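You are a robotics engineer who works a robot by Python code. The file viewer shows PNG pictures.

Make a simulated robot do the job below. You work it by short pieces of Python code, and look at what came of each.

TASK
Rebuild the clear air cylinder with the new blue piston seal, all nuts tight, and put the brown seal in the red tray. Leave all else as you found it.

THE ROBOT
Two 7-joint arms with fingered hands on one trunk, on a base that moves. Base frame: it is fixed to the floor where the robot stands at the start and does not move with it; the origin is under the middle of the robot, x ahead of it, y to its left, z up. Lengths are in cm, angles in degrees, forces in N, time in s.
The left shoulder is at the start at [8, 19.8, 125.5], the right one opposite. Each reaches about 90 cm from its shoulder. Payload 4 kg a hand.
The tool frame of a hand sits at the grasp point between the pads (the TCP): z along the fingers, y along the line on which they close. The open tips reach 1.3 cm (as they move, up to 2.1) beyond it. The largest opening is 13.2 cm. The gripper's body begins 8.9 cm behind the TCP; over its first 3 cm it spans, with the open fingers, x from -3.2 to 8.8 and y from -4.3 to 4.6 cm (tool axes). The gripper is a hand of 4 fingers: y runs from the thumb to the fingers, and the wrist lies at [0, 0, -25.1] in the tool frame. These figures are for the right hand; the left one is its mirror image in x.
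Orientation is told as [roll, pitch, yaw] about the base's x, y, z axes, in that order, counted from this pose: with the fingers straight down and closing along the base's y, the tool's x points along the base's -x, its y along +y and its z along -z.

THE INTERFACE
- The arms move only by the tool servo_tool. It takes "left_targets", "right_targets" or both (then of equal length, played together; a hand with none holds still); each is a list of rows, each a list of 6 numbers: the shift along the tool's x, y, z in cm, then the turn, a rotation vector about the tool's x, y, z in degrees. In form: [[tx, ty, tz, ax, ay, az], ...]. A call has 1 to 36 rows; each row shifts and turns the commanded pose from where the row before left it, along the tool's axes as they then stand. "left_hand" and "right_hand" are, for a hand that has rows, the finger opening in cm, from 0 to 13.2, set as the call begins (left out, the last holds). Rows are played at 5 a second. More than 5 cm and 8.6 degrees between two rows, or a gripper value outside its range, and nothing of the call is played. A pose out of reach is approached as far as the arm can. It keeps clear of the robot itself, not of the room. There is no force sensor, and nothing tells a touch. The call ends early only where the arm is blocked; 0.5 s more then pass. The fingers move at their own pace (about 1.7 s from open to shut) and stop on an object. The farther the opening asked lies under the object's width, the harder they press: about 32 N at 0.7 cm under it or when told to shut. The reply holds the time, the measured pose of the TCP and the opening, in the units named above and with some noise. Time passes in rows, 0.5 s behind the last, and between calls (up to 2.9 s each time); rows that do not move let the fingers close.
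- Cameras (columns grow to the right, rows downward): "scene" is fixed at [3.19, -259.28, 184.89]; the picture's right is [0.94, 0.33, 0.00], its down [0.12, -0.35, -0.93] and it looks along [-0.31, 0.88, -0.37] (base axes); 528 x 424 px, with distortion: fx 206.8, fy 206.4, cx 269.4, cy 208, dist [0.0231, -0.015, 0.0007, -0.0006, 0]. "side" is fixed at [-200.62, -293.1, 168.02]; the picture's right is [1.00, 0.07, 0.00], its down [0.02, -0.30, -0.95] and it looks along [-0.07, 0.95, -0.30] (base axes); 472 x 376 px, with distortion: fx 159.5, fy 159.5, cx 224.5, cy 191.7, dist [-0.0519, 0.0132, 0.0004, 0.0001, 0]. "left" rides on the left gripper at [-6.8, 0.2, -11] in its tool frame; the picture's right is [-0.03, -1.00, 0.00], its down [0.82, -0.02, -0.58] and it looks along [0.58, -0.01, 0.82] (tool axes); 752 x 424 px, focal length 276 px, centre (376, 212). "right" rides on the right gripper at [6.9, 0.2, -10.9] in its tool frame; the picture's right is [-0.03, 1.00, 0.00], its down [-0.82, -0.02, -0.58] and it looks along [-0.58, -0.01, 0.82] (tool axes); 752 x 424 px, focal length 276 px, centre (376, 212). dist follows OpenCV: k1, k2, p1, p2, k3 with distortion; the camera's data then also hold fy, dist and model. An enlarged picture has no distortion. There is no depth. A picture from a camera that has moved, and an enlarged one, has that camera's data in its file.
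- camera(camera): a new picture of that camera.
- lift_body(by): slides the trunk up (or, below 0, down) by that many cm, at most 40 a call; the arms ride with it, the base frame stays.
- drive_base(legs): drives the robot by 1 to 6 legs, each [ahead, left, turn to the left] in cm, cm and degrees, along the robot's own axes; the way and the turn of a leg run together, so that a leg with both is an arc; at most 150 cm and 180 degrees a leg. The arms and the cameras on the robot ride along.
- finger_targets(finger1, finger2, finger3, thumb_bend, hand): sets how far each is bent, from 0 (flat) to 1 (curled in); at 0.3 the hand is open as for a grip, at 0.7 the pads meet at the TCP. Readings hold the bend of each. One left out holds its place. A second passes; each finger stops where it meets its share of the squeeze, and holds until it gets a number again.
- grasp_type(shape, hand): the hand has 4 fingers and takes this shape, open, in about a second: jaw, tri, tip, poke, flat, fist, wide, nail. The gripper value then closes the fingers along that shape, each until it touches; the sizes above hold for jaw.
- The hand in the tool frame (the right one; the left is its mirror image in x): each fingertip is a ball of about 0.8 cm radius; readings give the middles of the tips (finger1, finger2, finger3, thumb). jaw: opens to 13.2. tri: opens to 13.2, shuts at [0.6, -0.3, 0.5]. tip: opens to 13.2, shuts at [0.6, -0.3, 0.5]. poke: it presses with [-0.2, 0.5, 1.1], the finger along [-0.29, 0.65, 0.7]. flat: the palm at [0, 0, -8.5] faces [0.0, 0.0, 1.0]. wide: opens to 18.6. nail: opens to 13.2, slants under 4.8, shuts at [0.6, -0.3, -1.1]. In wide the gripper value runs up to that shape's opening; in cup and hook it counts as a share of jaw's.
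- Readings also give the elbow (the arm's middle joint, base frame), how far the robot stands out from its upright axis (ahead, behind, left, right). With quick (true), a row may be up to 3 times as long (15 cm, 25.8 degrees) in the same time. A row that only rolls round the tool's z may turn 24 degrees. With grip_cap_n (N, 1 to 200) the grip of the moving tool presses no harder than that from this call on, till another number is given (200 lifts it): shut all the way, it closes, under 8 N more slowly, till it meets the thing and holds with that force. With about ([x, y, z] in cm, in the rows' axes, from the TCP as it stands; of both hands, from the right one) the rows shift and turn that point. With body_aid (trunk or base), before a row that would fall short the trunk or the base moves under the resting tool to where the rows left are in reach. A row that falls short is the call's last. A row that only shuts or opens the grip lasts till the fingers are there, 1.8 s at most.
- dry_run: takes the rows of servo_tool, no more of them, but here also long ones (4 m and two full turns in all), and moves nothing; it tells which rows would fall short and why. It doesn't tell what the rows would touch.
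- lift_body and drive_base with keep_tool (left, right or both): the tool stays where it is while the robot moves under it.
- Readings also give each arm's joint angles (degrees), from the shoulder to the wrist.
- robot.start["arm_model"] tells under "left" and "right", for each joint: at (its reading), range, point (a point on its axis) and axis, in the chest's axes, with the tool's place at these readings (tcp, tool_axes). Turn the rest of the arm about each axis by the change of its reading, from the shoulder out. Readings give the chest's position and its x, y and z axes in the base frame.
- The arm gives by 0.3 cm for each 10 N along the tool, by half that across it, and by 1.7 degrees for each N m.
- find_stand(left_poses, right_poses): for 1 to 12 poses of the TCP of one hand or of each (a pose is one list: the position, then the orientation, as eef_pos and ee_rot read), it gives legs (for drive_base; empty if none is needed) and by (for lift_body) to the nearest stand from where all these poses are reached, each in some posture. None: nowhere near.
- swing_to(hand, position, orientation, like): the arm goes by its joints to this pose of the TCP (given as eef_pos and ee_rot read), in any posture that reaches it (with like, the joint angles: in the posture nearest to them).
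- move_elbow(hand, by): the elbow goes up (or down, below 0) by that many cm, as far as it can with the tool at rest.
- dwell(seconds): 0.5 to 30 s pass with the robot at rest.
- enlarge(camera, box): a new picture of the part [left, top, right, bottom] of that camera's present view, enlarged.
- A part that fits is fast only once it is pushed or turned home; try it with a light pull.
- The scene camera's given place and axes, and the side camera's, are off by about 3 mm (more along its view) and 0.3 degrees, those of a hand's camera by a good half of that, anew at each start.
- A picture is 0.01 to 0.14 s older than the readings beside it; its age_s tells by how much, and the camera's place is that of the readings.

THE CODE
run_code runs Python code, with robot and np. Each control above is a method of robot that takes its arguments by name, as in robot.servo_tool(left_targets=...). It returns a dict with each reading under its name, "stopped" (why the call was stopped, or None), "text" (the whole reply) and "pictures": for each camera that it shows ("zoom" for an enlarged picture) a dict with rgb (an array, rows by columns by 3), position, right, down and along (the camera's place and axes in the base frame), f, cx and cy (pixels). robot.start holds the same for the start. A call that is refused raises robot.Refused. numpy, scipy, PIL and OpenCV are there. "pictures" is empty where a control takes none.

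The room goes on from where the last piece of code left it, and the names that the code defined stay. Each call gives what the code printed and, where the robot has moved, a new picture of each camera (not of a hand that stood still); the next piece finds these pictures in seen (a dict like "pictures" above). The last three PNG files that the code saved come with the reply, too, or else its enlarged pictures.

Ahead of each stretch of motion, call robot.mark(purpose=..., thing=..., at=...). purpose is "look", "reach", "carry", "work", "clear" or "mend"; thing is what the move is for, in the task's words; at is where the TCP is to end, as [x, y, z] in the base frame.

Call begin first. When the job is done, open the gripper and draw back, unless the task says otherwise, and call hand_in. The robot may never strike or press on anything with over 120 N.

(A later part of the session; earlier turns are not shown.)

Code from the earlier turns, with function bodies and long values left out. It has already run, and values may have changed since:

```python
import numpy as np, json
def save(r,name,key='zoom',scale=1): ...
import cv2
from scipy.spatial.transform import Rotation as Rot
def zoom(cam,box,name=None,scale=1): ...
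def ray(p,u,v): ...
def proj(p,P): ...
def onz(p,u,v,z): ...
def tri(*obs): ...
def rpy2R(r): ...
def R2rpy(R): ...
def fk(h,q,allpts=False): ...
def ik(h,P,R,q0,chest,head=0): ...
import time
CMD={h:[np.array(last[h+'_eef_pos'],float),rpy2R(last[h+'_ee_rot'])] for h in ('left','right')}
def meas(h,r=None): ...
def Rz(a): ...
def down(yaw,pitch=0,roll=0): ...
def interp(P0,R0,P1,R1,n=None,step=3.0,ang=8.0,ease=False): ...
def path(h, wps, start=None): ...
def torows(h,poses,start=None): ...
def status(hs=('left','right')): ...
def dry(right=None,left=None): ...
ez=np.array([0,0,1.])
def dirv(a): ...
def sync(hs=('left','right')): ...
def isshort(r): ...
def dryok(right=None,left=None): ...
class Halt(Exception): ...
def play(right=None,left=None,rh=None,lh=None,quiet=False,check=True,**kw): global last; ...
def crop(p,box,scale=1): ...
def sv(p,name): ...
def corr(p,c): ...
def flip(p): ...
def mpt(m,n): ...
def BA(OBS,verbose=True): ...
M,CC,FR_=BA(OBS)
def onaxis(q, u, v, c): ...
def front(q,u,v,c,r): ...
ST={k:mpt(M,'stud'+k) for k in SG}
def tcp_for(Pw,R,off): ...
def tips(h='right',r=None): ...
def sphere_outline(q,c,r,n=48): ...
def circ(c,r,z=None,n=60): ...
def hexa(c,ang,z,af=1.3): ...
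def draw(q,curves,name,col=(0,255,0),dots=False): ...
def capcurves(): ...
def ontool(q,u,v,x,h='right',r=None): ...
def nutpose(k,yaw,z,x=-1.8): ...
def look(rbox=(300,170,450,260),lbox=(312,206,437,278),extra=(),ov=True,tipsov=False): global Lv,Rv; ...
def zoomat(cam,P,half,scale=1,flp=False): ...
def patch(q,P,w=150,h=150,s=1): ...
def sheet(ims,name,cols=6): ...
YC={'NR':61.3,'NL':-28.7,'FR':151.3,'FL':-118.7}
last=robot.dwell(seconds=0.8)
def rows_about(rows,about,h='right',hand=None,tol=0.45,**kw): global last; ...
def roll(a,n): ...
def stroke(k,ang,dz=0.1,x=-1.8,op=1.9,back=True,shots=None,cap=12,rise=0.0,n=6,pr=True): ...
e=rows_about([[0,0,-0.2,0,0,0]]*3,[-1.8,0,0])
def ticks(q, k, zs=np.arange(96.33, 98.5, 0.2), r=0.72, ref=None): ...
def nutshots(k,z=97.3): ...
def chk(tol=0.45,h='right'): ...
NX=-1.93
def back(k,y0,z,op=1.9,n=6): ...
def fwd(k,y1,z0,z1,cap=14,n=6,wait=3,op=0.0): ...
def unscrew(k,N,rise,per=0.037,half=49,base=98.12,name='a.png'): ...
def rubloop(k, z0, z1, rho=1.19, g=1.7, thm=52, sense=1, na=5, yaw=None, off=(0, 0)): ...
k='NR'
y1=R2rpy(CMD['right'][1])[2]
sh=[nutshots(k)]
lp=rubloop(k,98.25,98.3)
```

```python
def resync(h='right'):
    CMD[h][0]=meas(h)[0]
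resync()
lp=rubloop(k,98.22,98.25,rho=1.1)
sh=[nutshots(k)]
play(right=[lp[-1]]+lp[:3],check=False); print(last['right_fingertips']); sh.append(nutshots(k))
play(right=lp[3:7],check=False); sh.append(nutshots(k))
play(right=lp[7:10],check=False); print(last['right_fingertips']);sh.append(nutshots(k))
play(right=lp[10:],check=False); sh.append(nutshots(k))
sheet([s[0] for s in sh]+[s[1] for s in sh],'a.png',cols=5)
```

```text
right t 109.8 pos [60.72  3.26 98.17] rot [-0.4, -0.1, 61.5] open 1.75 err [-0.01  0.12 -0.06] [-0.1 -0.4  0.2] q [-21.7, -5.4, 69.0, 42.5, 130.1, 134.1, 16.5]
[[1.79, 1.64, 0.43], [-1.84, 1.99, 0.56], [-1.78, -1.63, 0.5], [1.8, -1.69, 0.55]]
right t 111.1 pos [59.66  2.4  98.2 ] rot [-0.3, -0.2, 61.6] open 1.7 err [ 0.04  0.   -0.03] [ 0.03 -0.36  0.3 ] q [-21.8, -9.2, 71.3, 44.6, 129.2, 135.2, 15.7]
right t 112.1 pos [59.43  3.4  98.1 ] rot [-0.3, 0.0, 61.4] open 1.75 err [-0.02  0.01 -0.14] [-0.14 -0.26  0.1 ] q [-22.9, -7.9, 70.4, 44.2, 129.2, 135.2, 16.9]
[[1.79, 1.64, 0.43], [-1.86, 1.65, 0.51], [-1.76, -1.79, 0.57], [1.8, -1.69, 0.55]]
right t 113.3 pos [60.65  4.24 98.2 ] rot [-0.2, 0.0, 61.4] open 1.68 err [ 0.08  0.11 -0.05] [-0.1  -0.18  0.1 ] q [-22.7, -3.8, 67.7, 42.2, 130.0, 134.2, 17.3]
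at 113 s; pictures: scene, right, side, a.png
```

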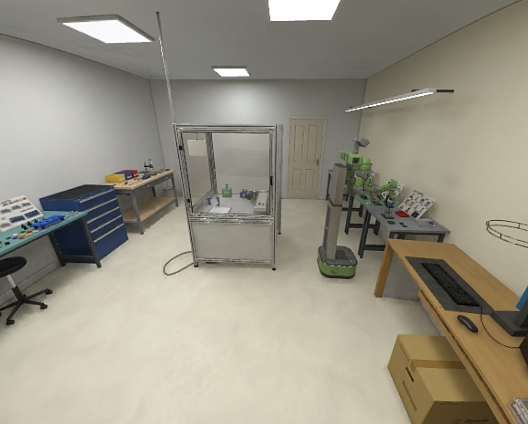

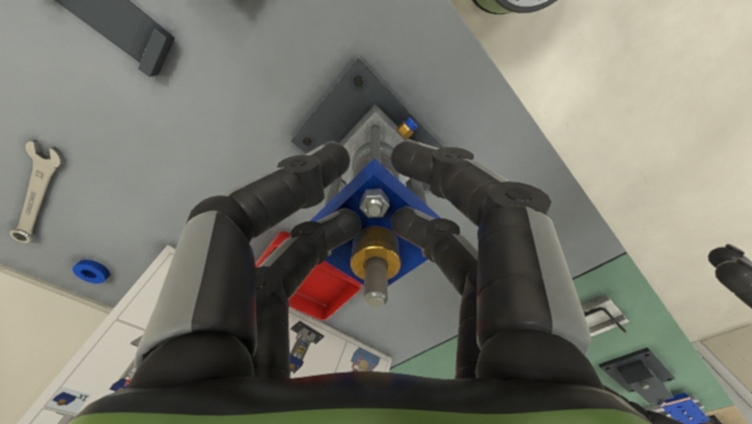

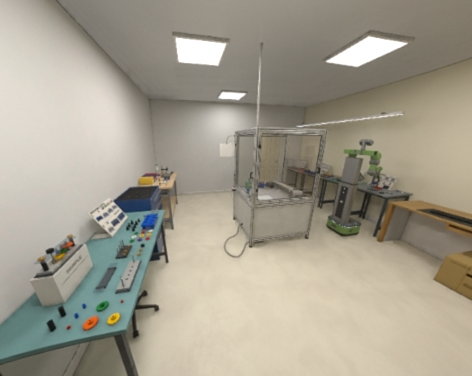

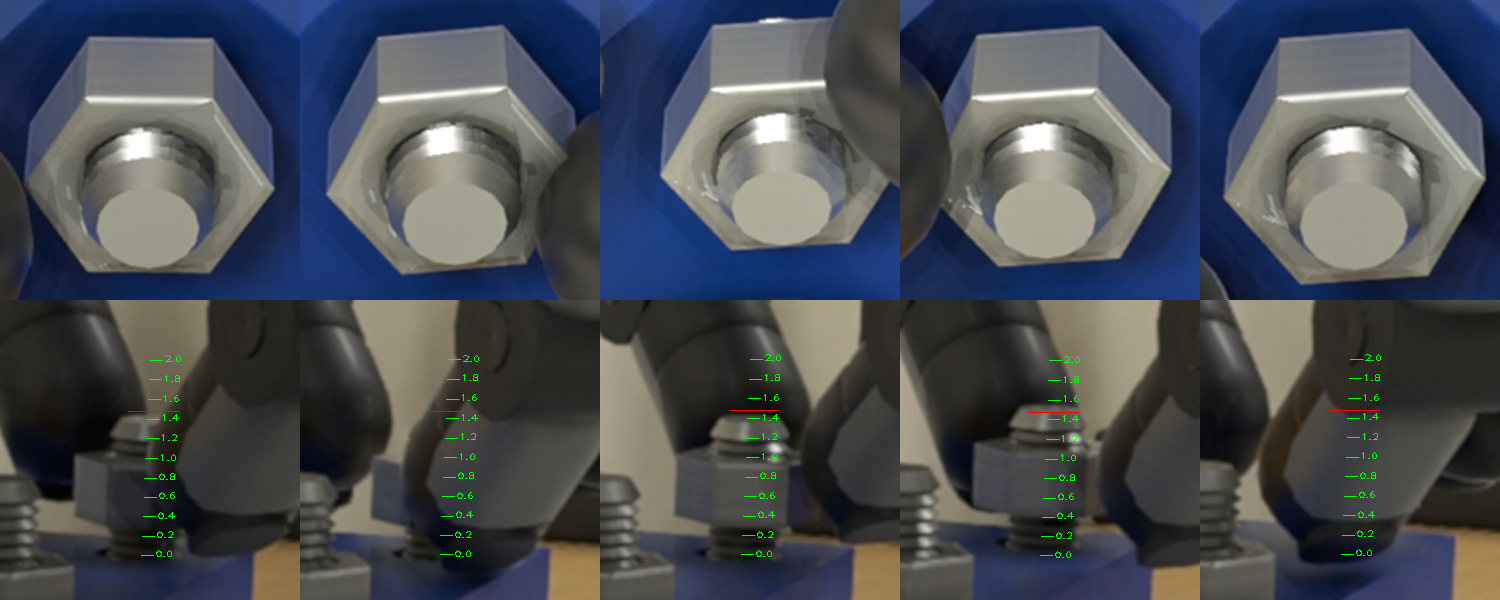

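```python
def rubloop(k,z0,z1,rho=1.38,pre=0.6,g=1.7,thm=45,sense=1,na=5,yaw=None):
    yaw=YC[k] if yaw is None else yaw
    R=down(yaw); u=dirv(yaw); v=dirv(yaw+90); pts=[]
    a=rho*np.sin(np.radians(thm))
    for side in (1,-1):
        for th in np.linspace(thm,-thm,na+1):
            t=np.radians(th); pts.append(side*(sense*rho*np.sin(t)*u+(-g+rho*np.cos(t)-pre)*v))
        pts.append(side*(-sense*a*u))
    return [(tcp_for(np.r_[ST[k][:2],z0+(z1-z0)*(i+1)/len(pts)]+d,R,[-1.8,0,0]),R) for i,d in enumerate(pts)]
lp=rubloop(k,98.25,98.28)
sh=[]
play(right=lp[:1],check=False,grip_cap_n=200); print(last['right_fingertips']); sh.append(nutshots(k))
play(right=lp[1:3],check=False); print(last['right_fingertips']); sh.append(nutshots(k)); chk(0.6)
play(right=lp[3:7],check=False); sh.append(nutshots(k)); chk(0.6)
play(right=lp[7:10],check=False); print(last['right_fingertips']);sh.append(nutshots(k)); chk(0.6)
play(right=lp[10:],check=False); sh.append(nutshots(k))
sheet([s[0] for s in sh]+[s[1] for s in sh],'a.png',cols=5)
```

```text
right t 114.0 pos [61.71  3.65 98.31] rot [-0.2, -0.2, 61.6] open 1.83 err [-0.01  0.17  0.06] [ 0.08 -0.27  0.3 ] q [-21.2, -2.2, 66.9, 41.2, 130.4, 133.8, 16.1]
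[[1.79, 1.64, 0.43], [-1.78, 2.13, 0.61], [-1.85, -1.69, 0.49], [1.8, -1.69, 0.55]]
right t 114.9 pos [60.94  3.3  98.31] rot [-0.2, -0.3, 61.6] open 1.78 err [-0.08  0.3   0.05] [ 0.17 -0.32  0.3 ] q [-21.3, -4.9, 68.4, 42.8, 130.1, 134.4, 15.8]
[[1.79, 1.64, 0.43], [-1.77, 1.94, 0.56], [-1.85, -1.69, 0.49], [1.8, -1.69, 0.55]]
right t 116.2 pos [59.66  2.38 98.25] rot [-0.3, -0.1, 61.6] open 1.67 err [ 0.04 -0.03 -0.02] [-0.06 -0.31  0.3 ] q [-21.7, -9.2, 71.0, 45.1, 128.9, 135.8, 15.2]
right t 117.3 pos [59.32  3.49 98.24] rot [-0.3, 0.0, 61.3] open 1.7 err [ 0.15 -0.03 -0.03] [-0.14 -0.26 -0.  ] q [-23.2, -7.9, 69.9, 44.9, 128.9, 135.7, 17.0]
[[1.79, 1.64, 0.43], [-1.8, 1.73, 0.51], [-1.76, -1.96, 0.54], [1.8, -1.69, 0.55]]
right t 118.6 pos [60.68  4.11 98.21] rot [-0.2, -0.1, 61.5] open 1.66 err [ 0.12 -0.01 -0.07] [-0.01 -0.22  0.2 ] q [-22.7, -3.7, 67.2, 42.8, 129.7, 134.6, 17.1]
at 119 s; pictures: scene, side, a.png
```

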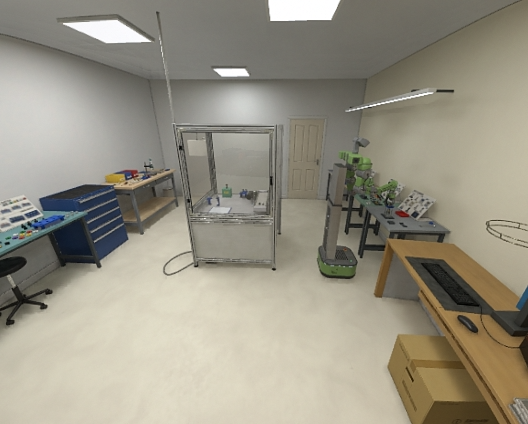

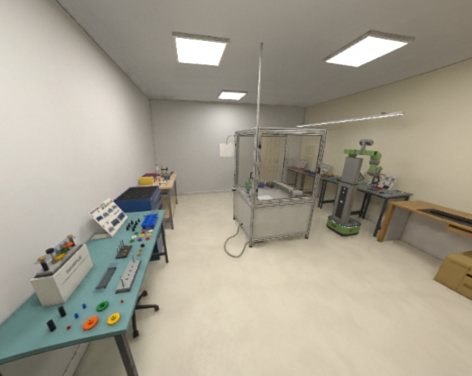

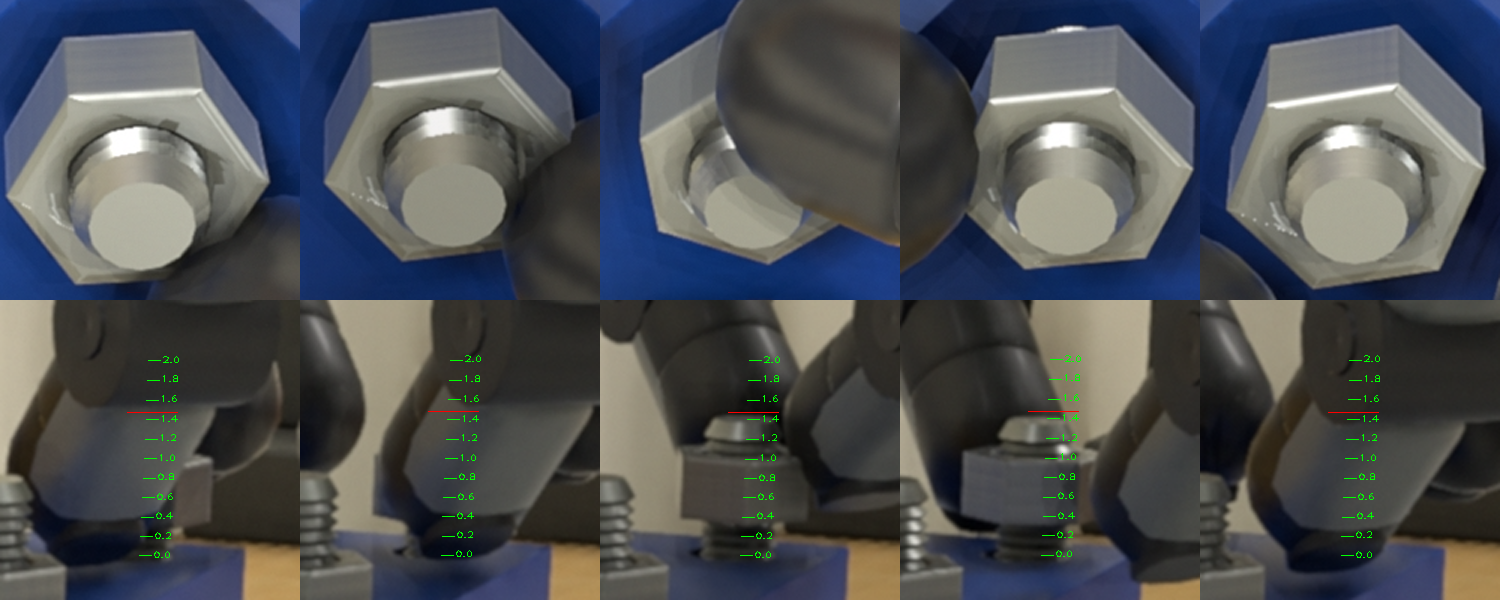

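```python
def back(k,y0,z,op=1.9,n=5,wait=1):
    y1=R2rpy(CMD['right'][1])[2]; y1=y0+((y1-y0+180)%360-180)
    play(right=[nutpose(k,y1,z,NX)]*wait+[nutpose(k,y,z,NX) for y in np.linspace(y1,y0,n+1)[1:]],rh=op,quick=True,quiet=True,check=False)
    return chk()
def unscrew(k,N,rise,per=0.032,half=47,name='a.png',cap=20,zf=lambda r:max(98.22,97.62+r),wait=2,every=1):
    sh=[];sb=[]
    for i in range(N):
        t0=last['t']; z=zf(rise)
        eb=back(k,YC[k]-half,z); t1=last['t']
        shot=(N-1-i)%every==0
        if shot: sb.append(nutshots(k)[0])
        e=fwd(k,YC[k]+half,z,z+per,cap=cap,n=5,wait=wait); rise+=per
        if shot: sh.append(nutshots(k))
        f=np.array(last['right_fingertips'])
        print(i,'dt %.1f %.1f'%(t1-t0,last['t']-t1),'back',eb,'err',e,'z',meas('right')[0][2],'tips',f[1,1],f[2,1])
    sheet(sb+[s[0] for s in sh]+[s[1] for s in sh],name,cols=len(sb))
    return rise
w0=time.time()
rise=unscrew('NR',6,0.38); print(time.time()-w0)
```

```text
0 dt 1.6 2.4 back [ 0.17  0.05 -0.1 ] err [ 0.05  0.1  -0.19] z 98.06 tips 1.18 -1.17
1 dt 2.3 2.7 back [ 0.    0.02 -0.03] err [ 0.13  0.19 -0.08] z 98.17 tips 1.26 -0.99
2 dt 2.3 2.5 back [0.04 0.18 0.01] err [ 0.01  0.17 -0.  ] z 98.25 tips 1.13 -1.13
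3 dt 2.3 2.5 back [ 0.1  -0.02  0.02] err [0.06 0.06 0.04] z 98.29 tips 1.18 -1.08
4 dt 2.4 2.6 back [-0.04 -0.01  0.03] err [-0.    0.23  0.03] z 98.28 tips 1.09 -0.84
5 dt 2.5 2.5 back [ 0.07 -0.01 -0.06] err [0.08 0.02 0.06] z 98.31 tips 1.23 -1.05
47.732375144958496
at 147 s; pictures: scene, right, side, a.png
```

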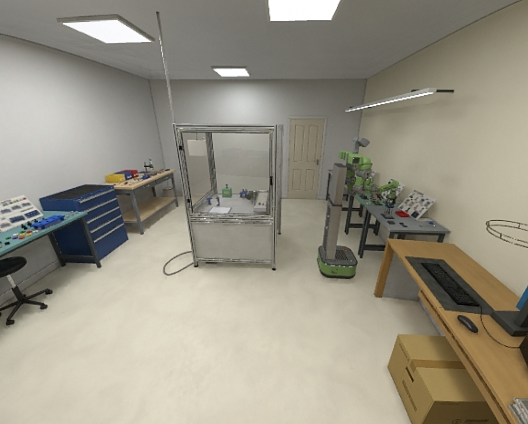

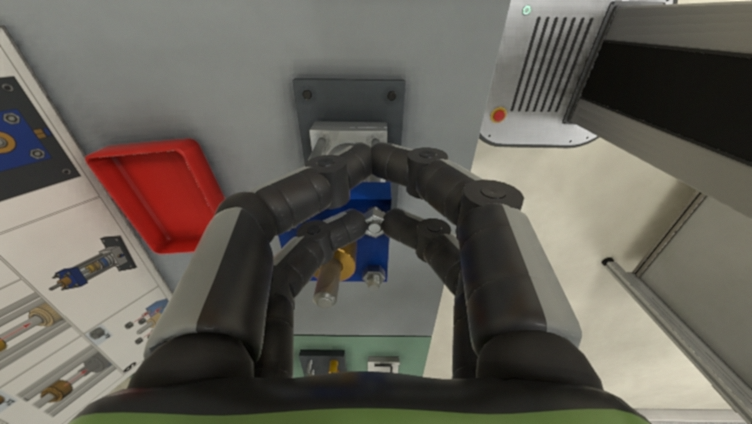

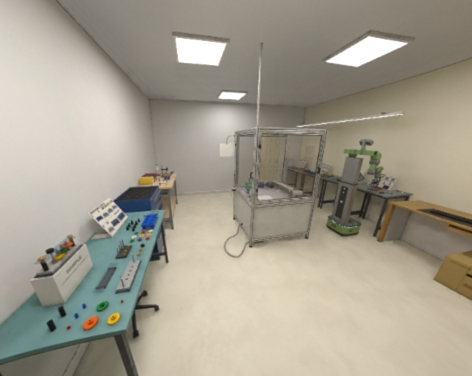

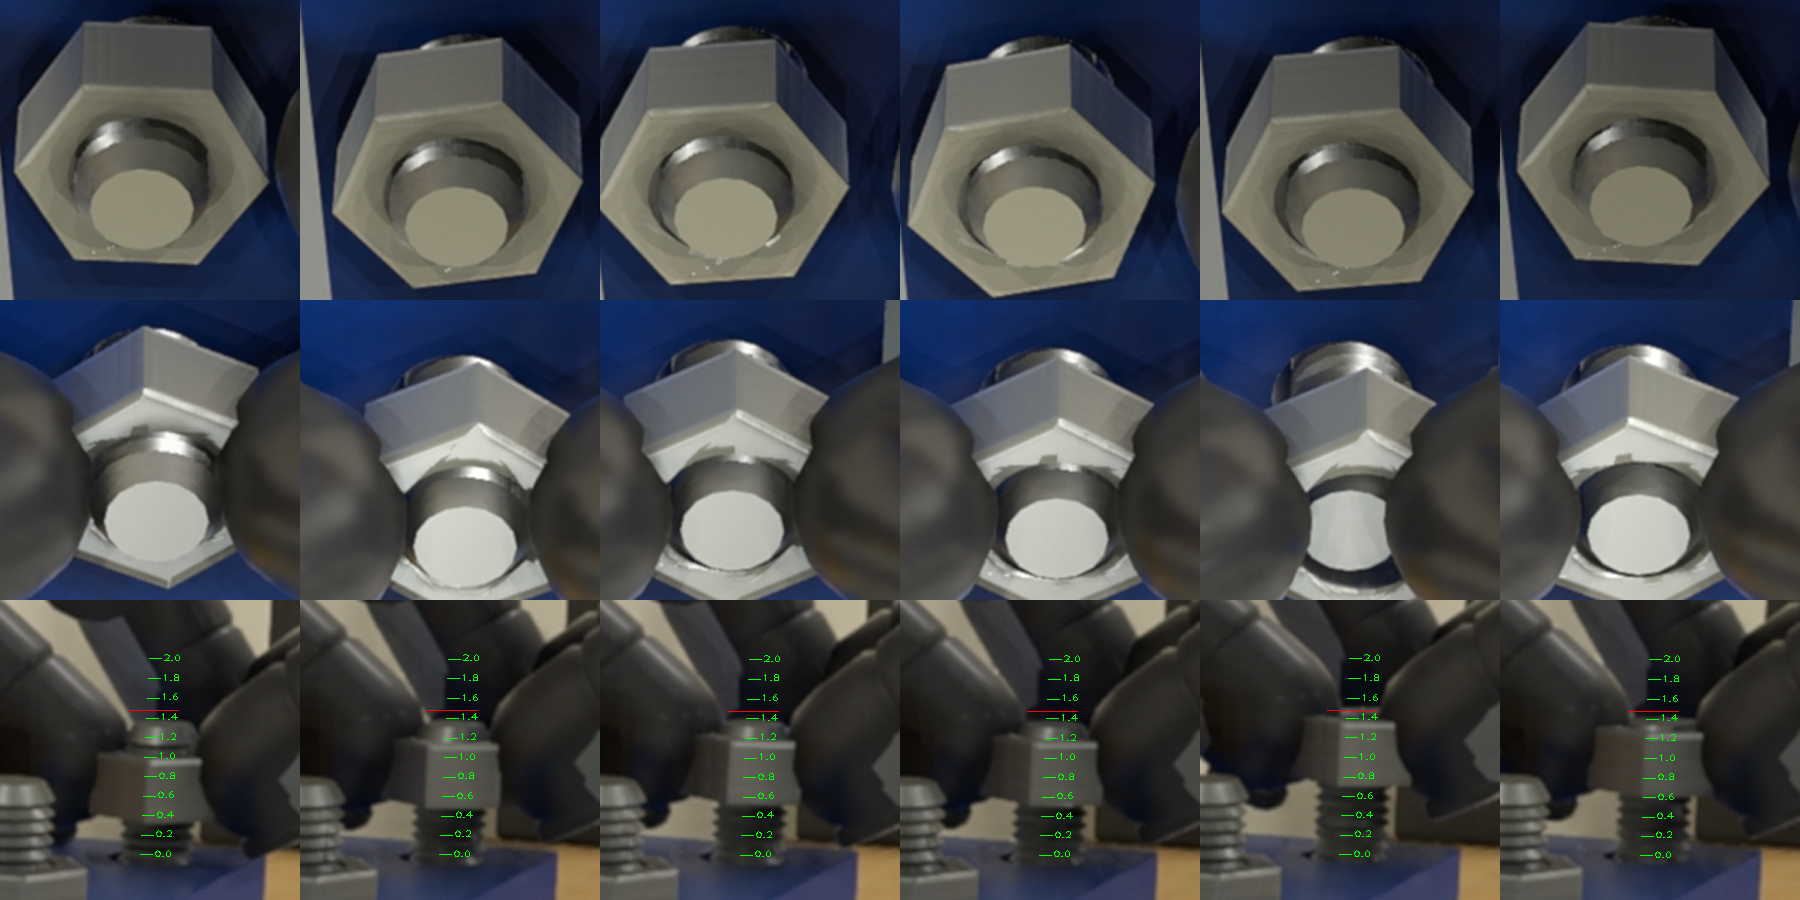

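```python
P,R=CMD['right']
robot.mark(purpose='carry',thing='cap nut (near right)',at=list(map(float,P+ez*1.6)))
play(right=[(P+ez*d,R) for d in (0.25,0.5,0.8,1.2,1.6)],check=False)
print(last['right_fingertips'])
look(rbox=(310,180,450,270),lbox=(312,206,437,278))
```

```text
right t 148.6 pos [61.51  3.05 99.95] rot [-0.4, 0.1, 108.5] open 0.33 err [-0.05  0.04  0.1 ] [ 0.03 -0.41  0.2 ] q [-20.9, -5.5, 76.2, 34.3, 131.2, 132.2, -30.1]
[[1.75, 0.51, 0.44], [-1.79, 1.23, 0.4], [-1.81, -1.05, 0.42], [1.81, -0.51, 0.39]]
at 149 s; pictures: scene, right, side, a.png, b.png
```

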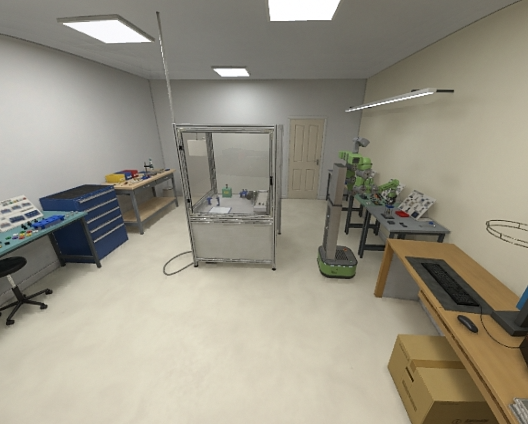

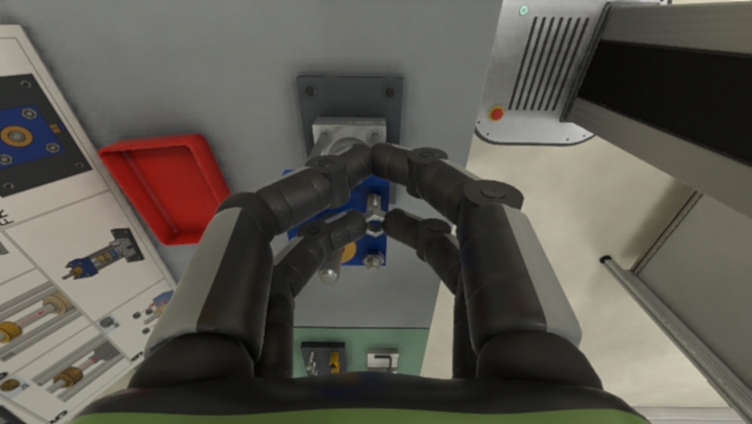

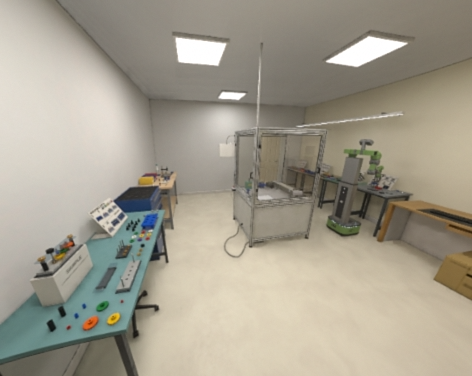

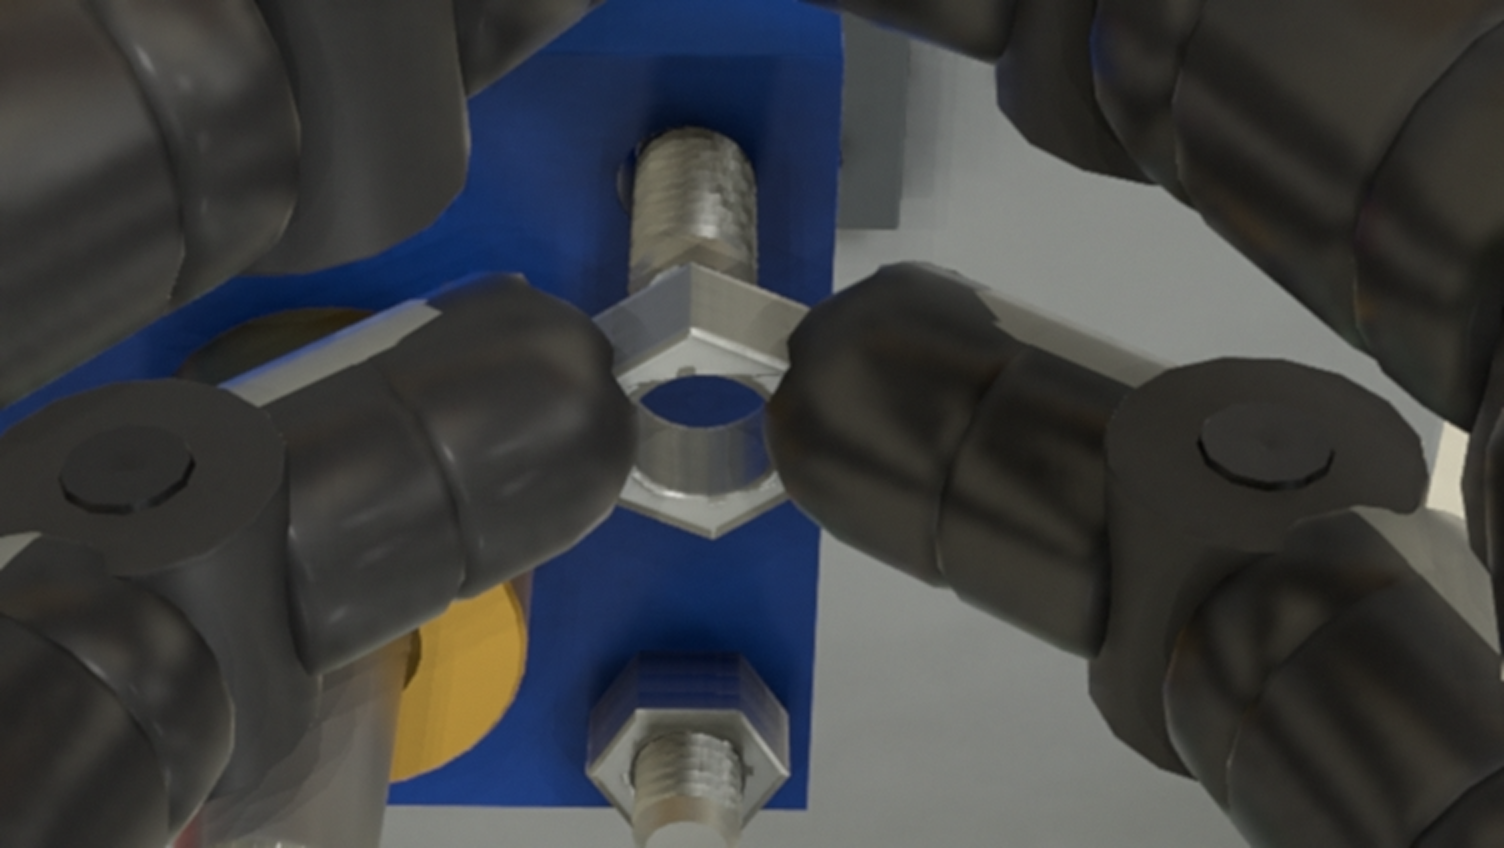

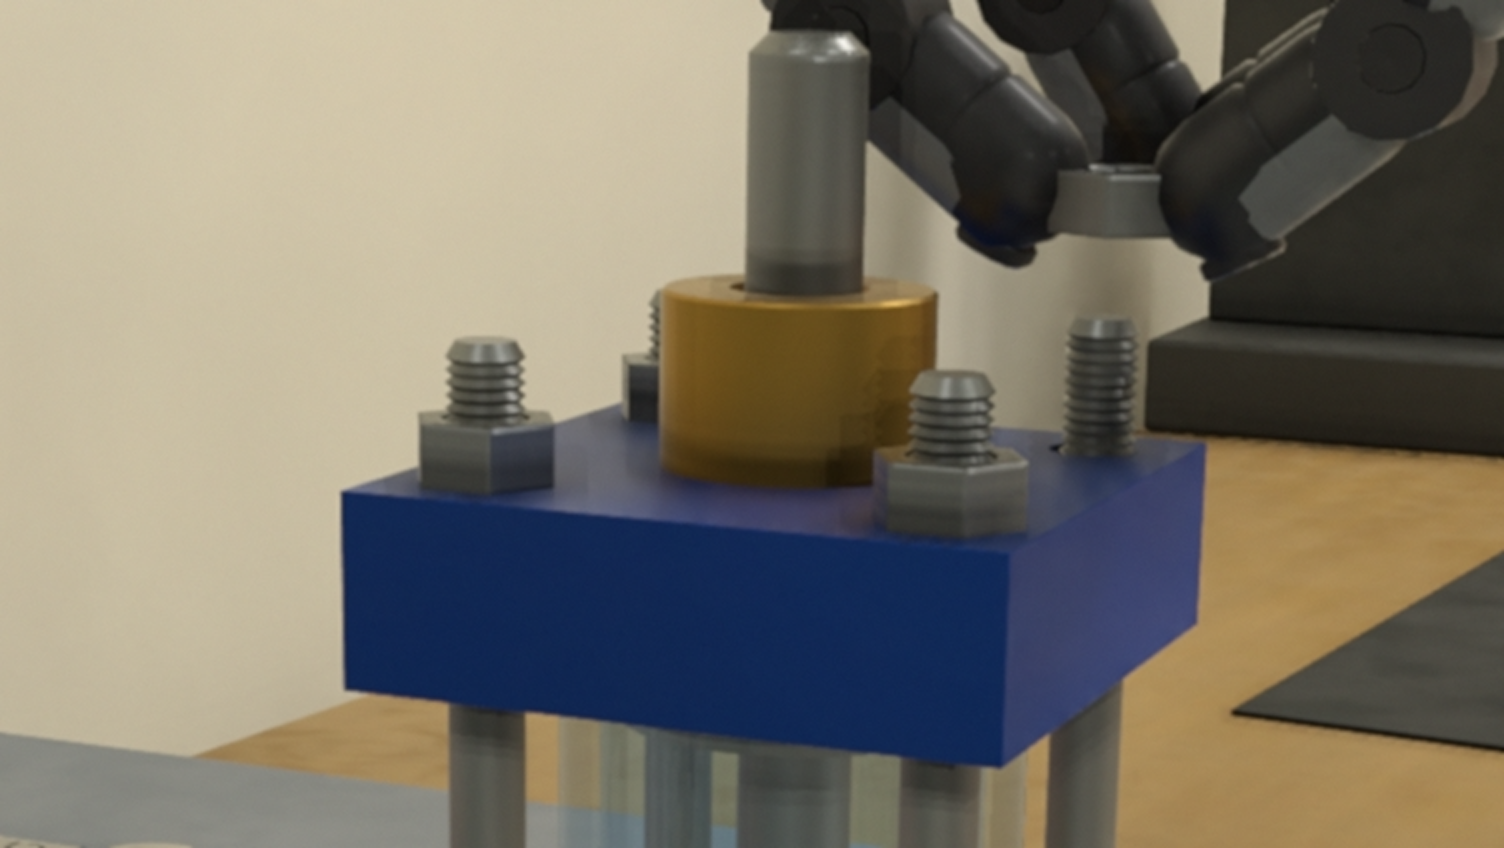

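```python
from scipy.interpolate import PchipInterpolator
TH=16.3; e1=dirv(TH); e2=dirv(TH+90); O=np.array([60,-29,0.])
def T(a,b,z): return O+a*e1+b*e2+z*ez
def toT(P): d=np.array(P,float)-O; return np.array([d@e1,d@e2,d[2]])
def smooth(wps,h='right',off=(0,0,0),vmax=4.0,amax=8.3,acc=1.3,v0=0.6,v1=0.4,start=None):
    # wps: list of (point, R); the point is the tool point 'off'. Smooth path with eased ends.
    off=np.array(off,float); P0,R0=start or CMD[h]
    Ps=[P0+R0@off]; Rs=[R0]
    for P,R in wps:
        Ps.append(Ps[-1] if P is None else np.array(P,float)); Rs.append(Rs[-1] if R is None else R)
    rv=[Rot.from_matrix(Rs[i+1]@Rs[i].T).as_rotvec() for i in range(len(wps))]
    seg=[max(np.linalg.norm(Ps[i+1]-Ps[i]),np.degrees(np.linalg.norm(rv[i]))*vmax/amax,1e-3) for i in range(len(wps))]
    s=np.r_[0,np.cumsum(seg)]; f=PchipInterpolator(s,np.array(Ps)) if len(s)>2 else (lambda x:Ps[0]+(Ps[1]-Ps[0])*x/s[1])
    def pose(x):
        i=min(np.searchsorted(s,x,side='right')-1,len(wps)-1); R=Rot.from_rotvec(rv[i]*(x-s[i])/seg[i]).as_matrix()@Rs[i]
        return f(x)-R@off,R
    xs=np.linspace(0,s[-1],max(50,int(s[-1]*8))); ps=[pose(x) for x in xs]
    dl=np.array([max(np.linalg.norm(ps[i+1][0]-ps[i][0]),np.degrees(Rot.from_matrix(ps[i+1][1]@ps[i][1].T).magnitude())*vmax/amax) for i in range(len(xs)-1)])
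    L=np.r_[0,np.cumsum(dl)]; Lm=(L[1:]+L[:-1])/2
    v=np.minimum(vmax,np.minimum(np.sqrt(v0**2+2*acc*Lm),np.sqrt(v1**2+2*acc*0.6*(L[-1]-Lm))))
    t=np.r_[0,np.cumsum(dl/v)]; n=max(1,int(np.ceil(t[-1])))
    return [pose(np.interp(t[-1]*i/n,t,xs)) for i in range(1,n+1)]
def mark(purpose,thing,poses): robot.mark(purpose=purpose,thing=thing,at=[round(float(v),2) for v in poses[-1][0]])
PB=np.array([-1.8,0,0]); PF=np.array([1.8,0,0])
resync()
NUTPOS={'NR':(14,7.5),'FR':(11.5,7.5),'NL':(9,7.5),'FL':(6.5,7.5)}
p=smooth([(T(11,23,100),down(70)),(T(13.5,11,92),down(25)),(T(14,7.5,86),down(TH)),(T(14,7.5,84.0),down(TH))],off=PB)
print(len(p)); mark('carry','cap nut (near right)',p); play(right=p)
print(last['right_fingertips'])
Rv=corr(zoom('right',(200,60,600,330),'a.png',2),CC['right'])
Lv=zoomat('left',T(14,7.5,83),63,2,True); draw(Lv,[circ(T(14,7.5,81.6),1.5)],'b.png')
```

```text
16
right t 152.3 pos [ 69.86 -18.42  83.98] rot [0.1, -0.2, 16.7] open 0.33 err [ 0.26 -0.04 -0.02] [ 0.15 -0.16  0.4 ] q [8.3, 2.9, 39.9, 46.7, 145.5, 108.2, 46.3]
[[1.75, 0.51, 0.44], [-1.79, 1.23, 0.4], [-1.81, -1.05, 0.42], [1.81, -0.51, 0.39]]
at 152 s; pictures: scene, right, side, a.png, b.png
```

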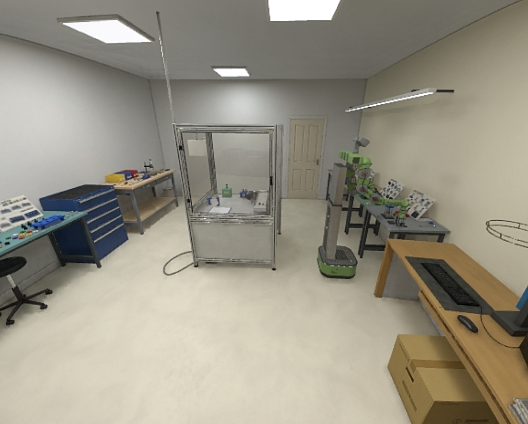

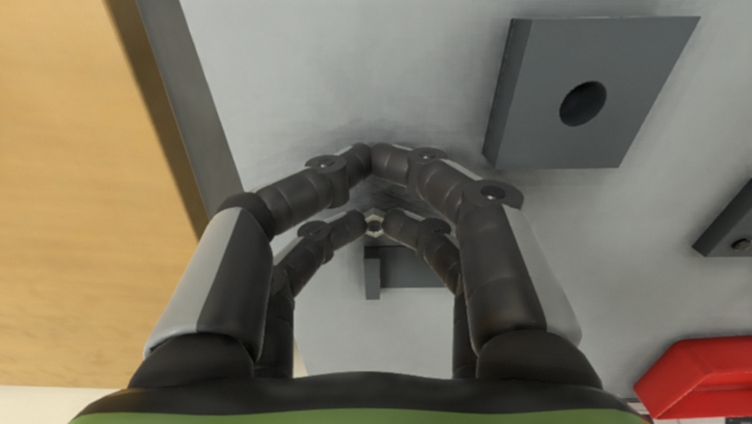

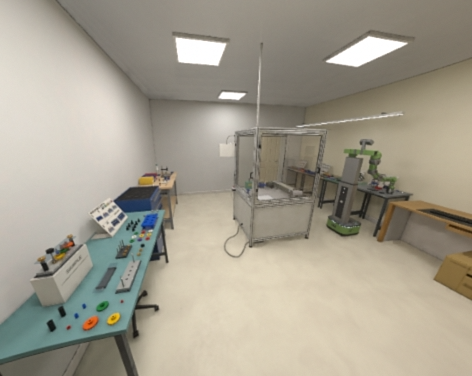

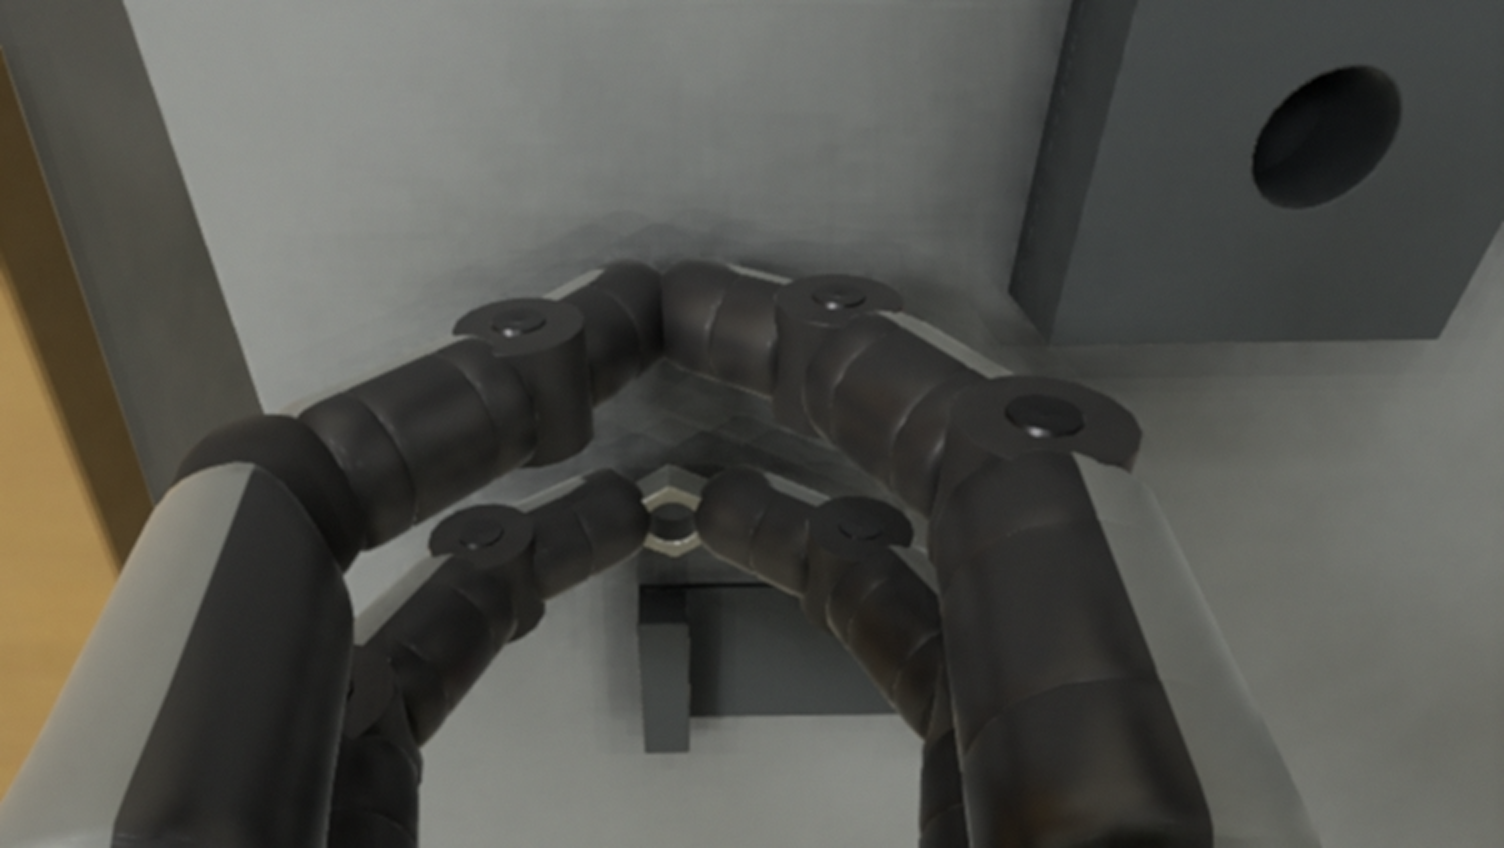

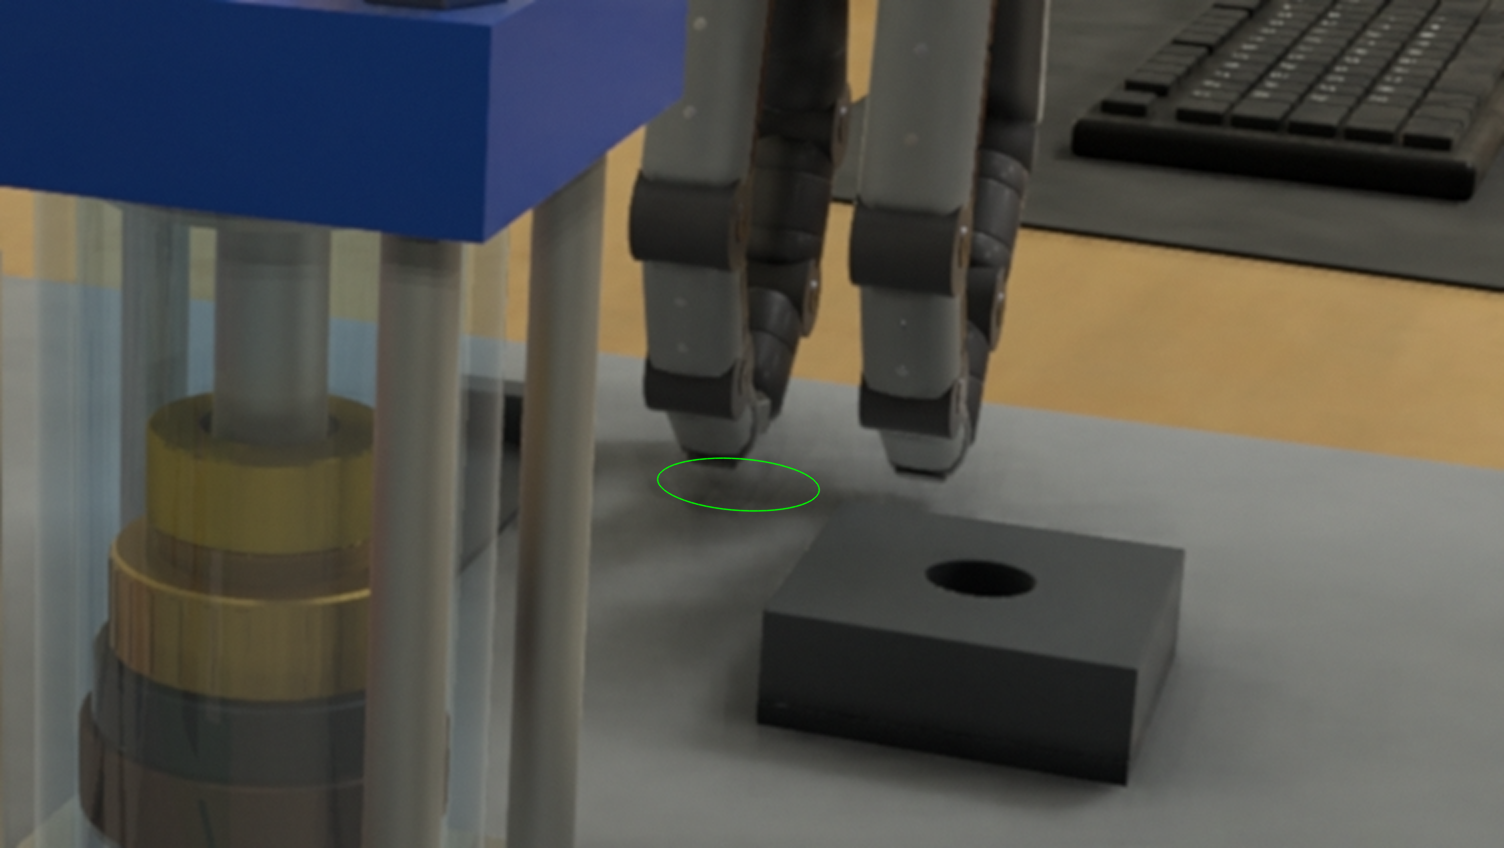

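```python
Pb,e=tri((Rv,1439,338),(Lv,765,610)); print(Pb,toT(Pb),e,onaxis(Lv,758,722,Pb))
Ph,e=tri((Rv,1327,137),(Lv,980,578)); print(Ph,toT(Ph),e)
Pr=onz(Rv,1052,343,Pb[2]); print(toT(Pr),onaxis(Rv,1009,292,Pr))
P,R=CMD['right']
play(right=[(P-ez*d,R) for d in (0.3,0.55,0.7)],check=False)
```

```text
[65.47 -8.24 83.5 ] [11.08 18.39 83.5 ] [0.12, 0.12] [ 0.11 81.58]
[ 63.56 -11.68  83.48] [ 8.28 15.63 83.48] [0.1, 0.1]
[11.21 12.85 83.5 ] [ 0.04 81.62]
right t 153.2 pos [ 69.91 -18.44  83.33] rot [0.2, -0.3, 16.8] open 0.33 err [ 0.31 -0.06  0.03] [ 0.28 -0.23  0.5 ] q [8.4, 3.6, 38.6, 46.2, 146.3, 106.7, 46.9]
at 153 s; pictures: scene, right, side
```

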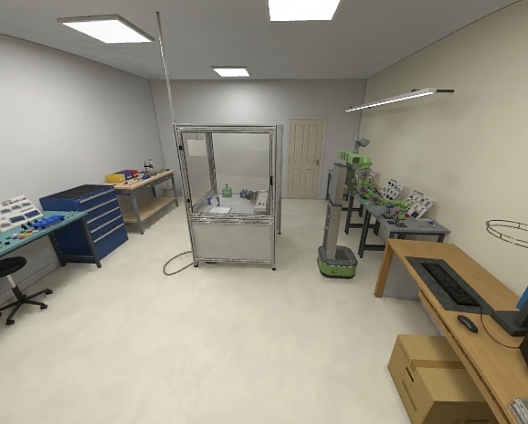

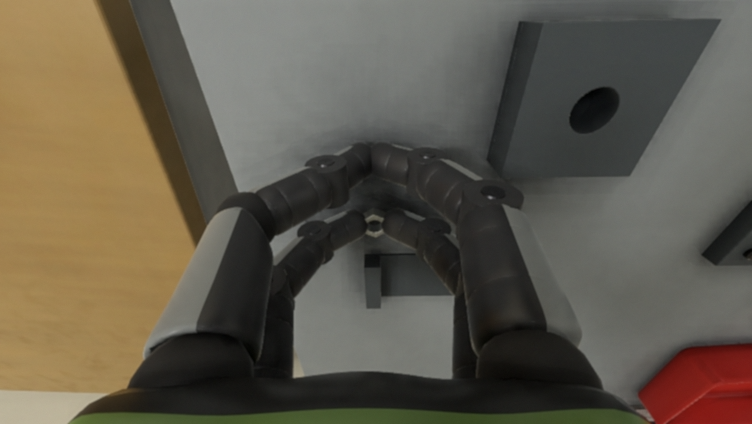

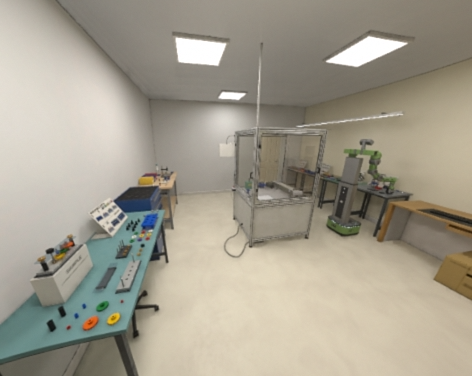

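```python
ZT=81.6
PX={'NR':-1.93,'FR':-1.93,'NL':-1.93,'FL':1.93}; YC['FL']=61.3
def release_up(h=1.6,op=2.4):
    P,R=CMD['right']
    robot.mark(purpose='clear',thing='cap nut',at=[round(float(v),2) for v in P+ez*h])
    play(right=[(P,R),(P+ez*0.15,R),(P+ez*0.7,R),(P+ez*h,R)],rh=op,check=False,quiet=True)
release_up(); sync(['right'])
Rv=zoomat('right',T(14,7.5,82),63,2); draw(Rv,[hexa(T(14,7.5,0),TH,ZT+.62)],'c.png')
k='FR'; y0=YC[k]-47
p=smooth([(T(14.5,12,92),down(40)),(T(15.2,24,101),down(85)),(np.r_[ST[k][:2],100.8],down(y0)),(np.r_[ST[k][:2],99.0],down(y0))],off=[PX[k],0,0])
mark('reach','cap nut (far right)',p); play(right=p,rh=2.0)
look(rbox=(310,160,450,250),extra=capcurves(),tipsov=True)
```

```text
right t 158.3 pos [66.26  4.58 98.72] rot [0.2, 0.6, 104.0] open 2.0 err [ 0.2   0.26 -0.28] [-0.63  0.05 -0.3 ] q [-19.3, 11.1, 59.9, 32.2, 132.5, 130.1, -25.7]
at 158 s; pictures: scene, right, side, c.png, a.png, b.png
```

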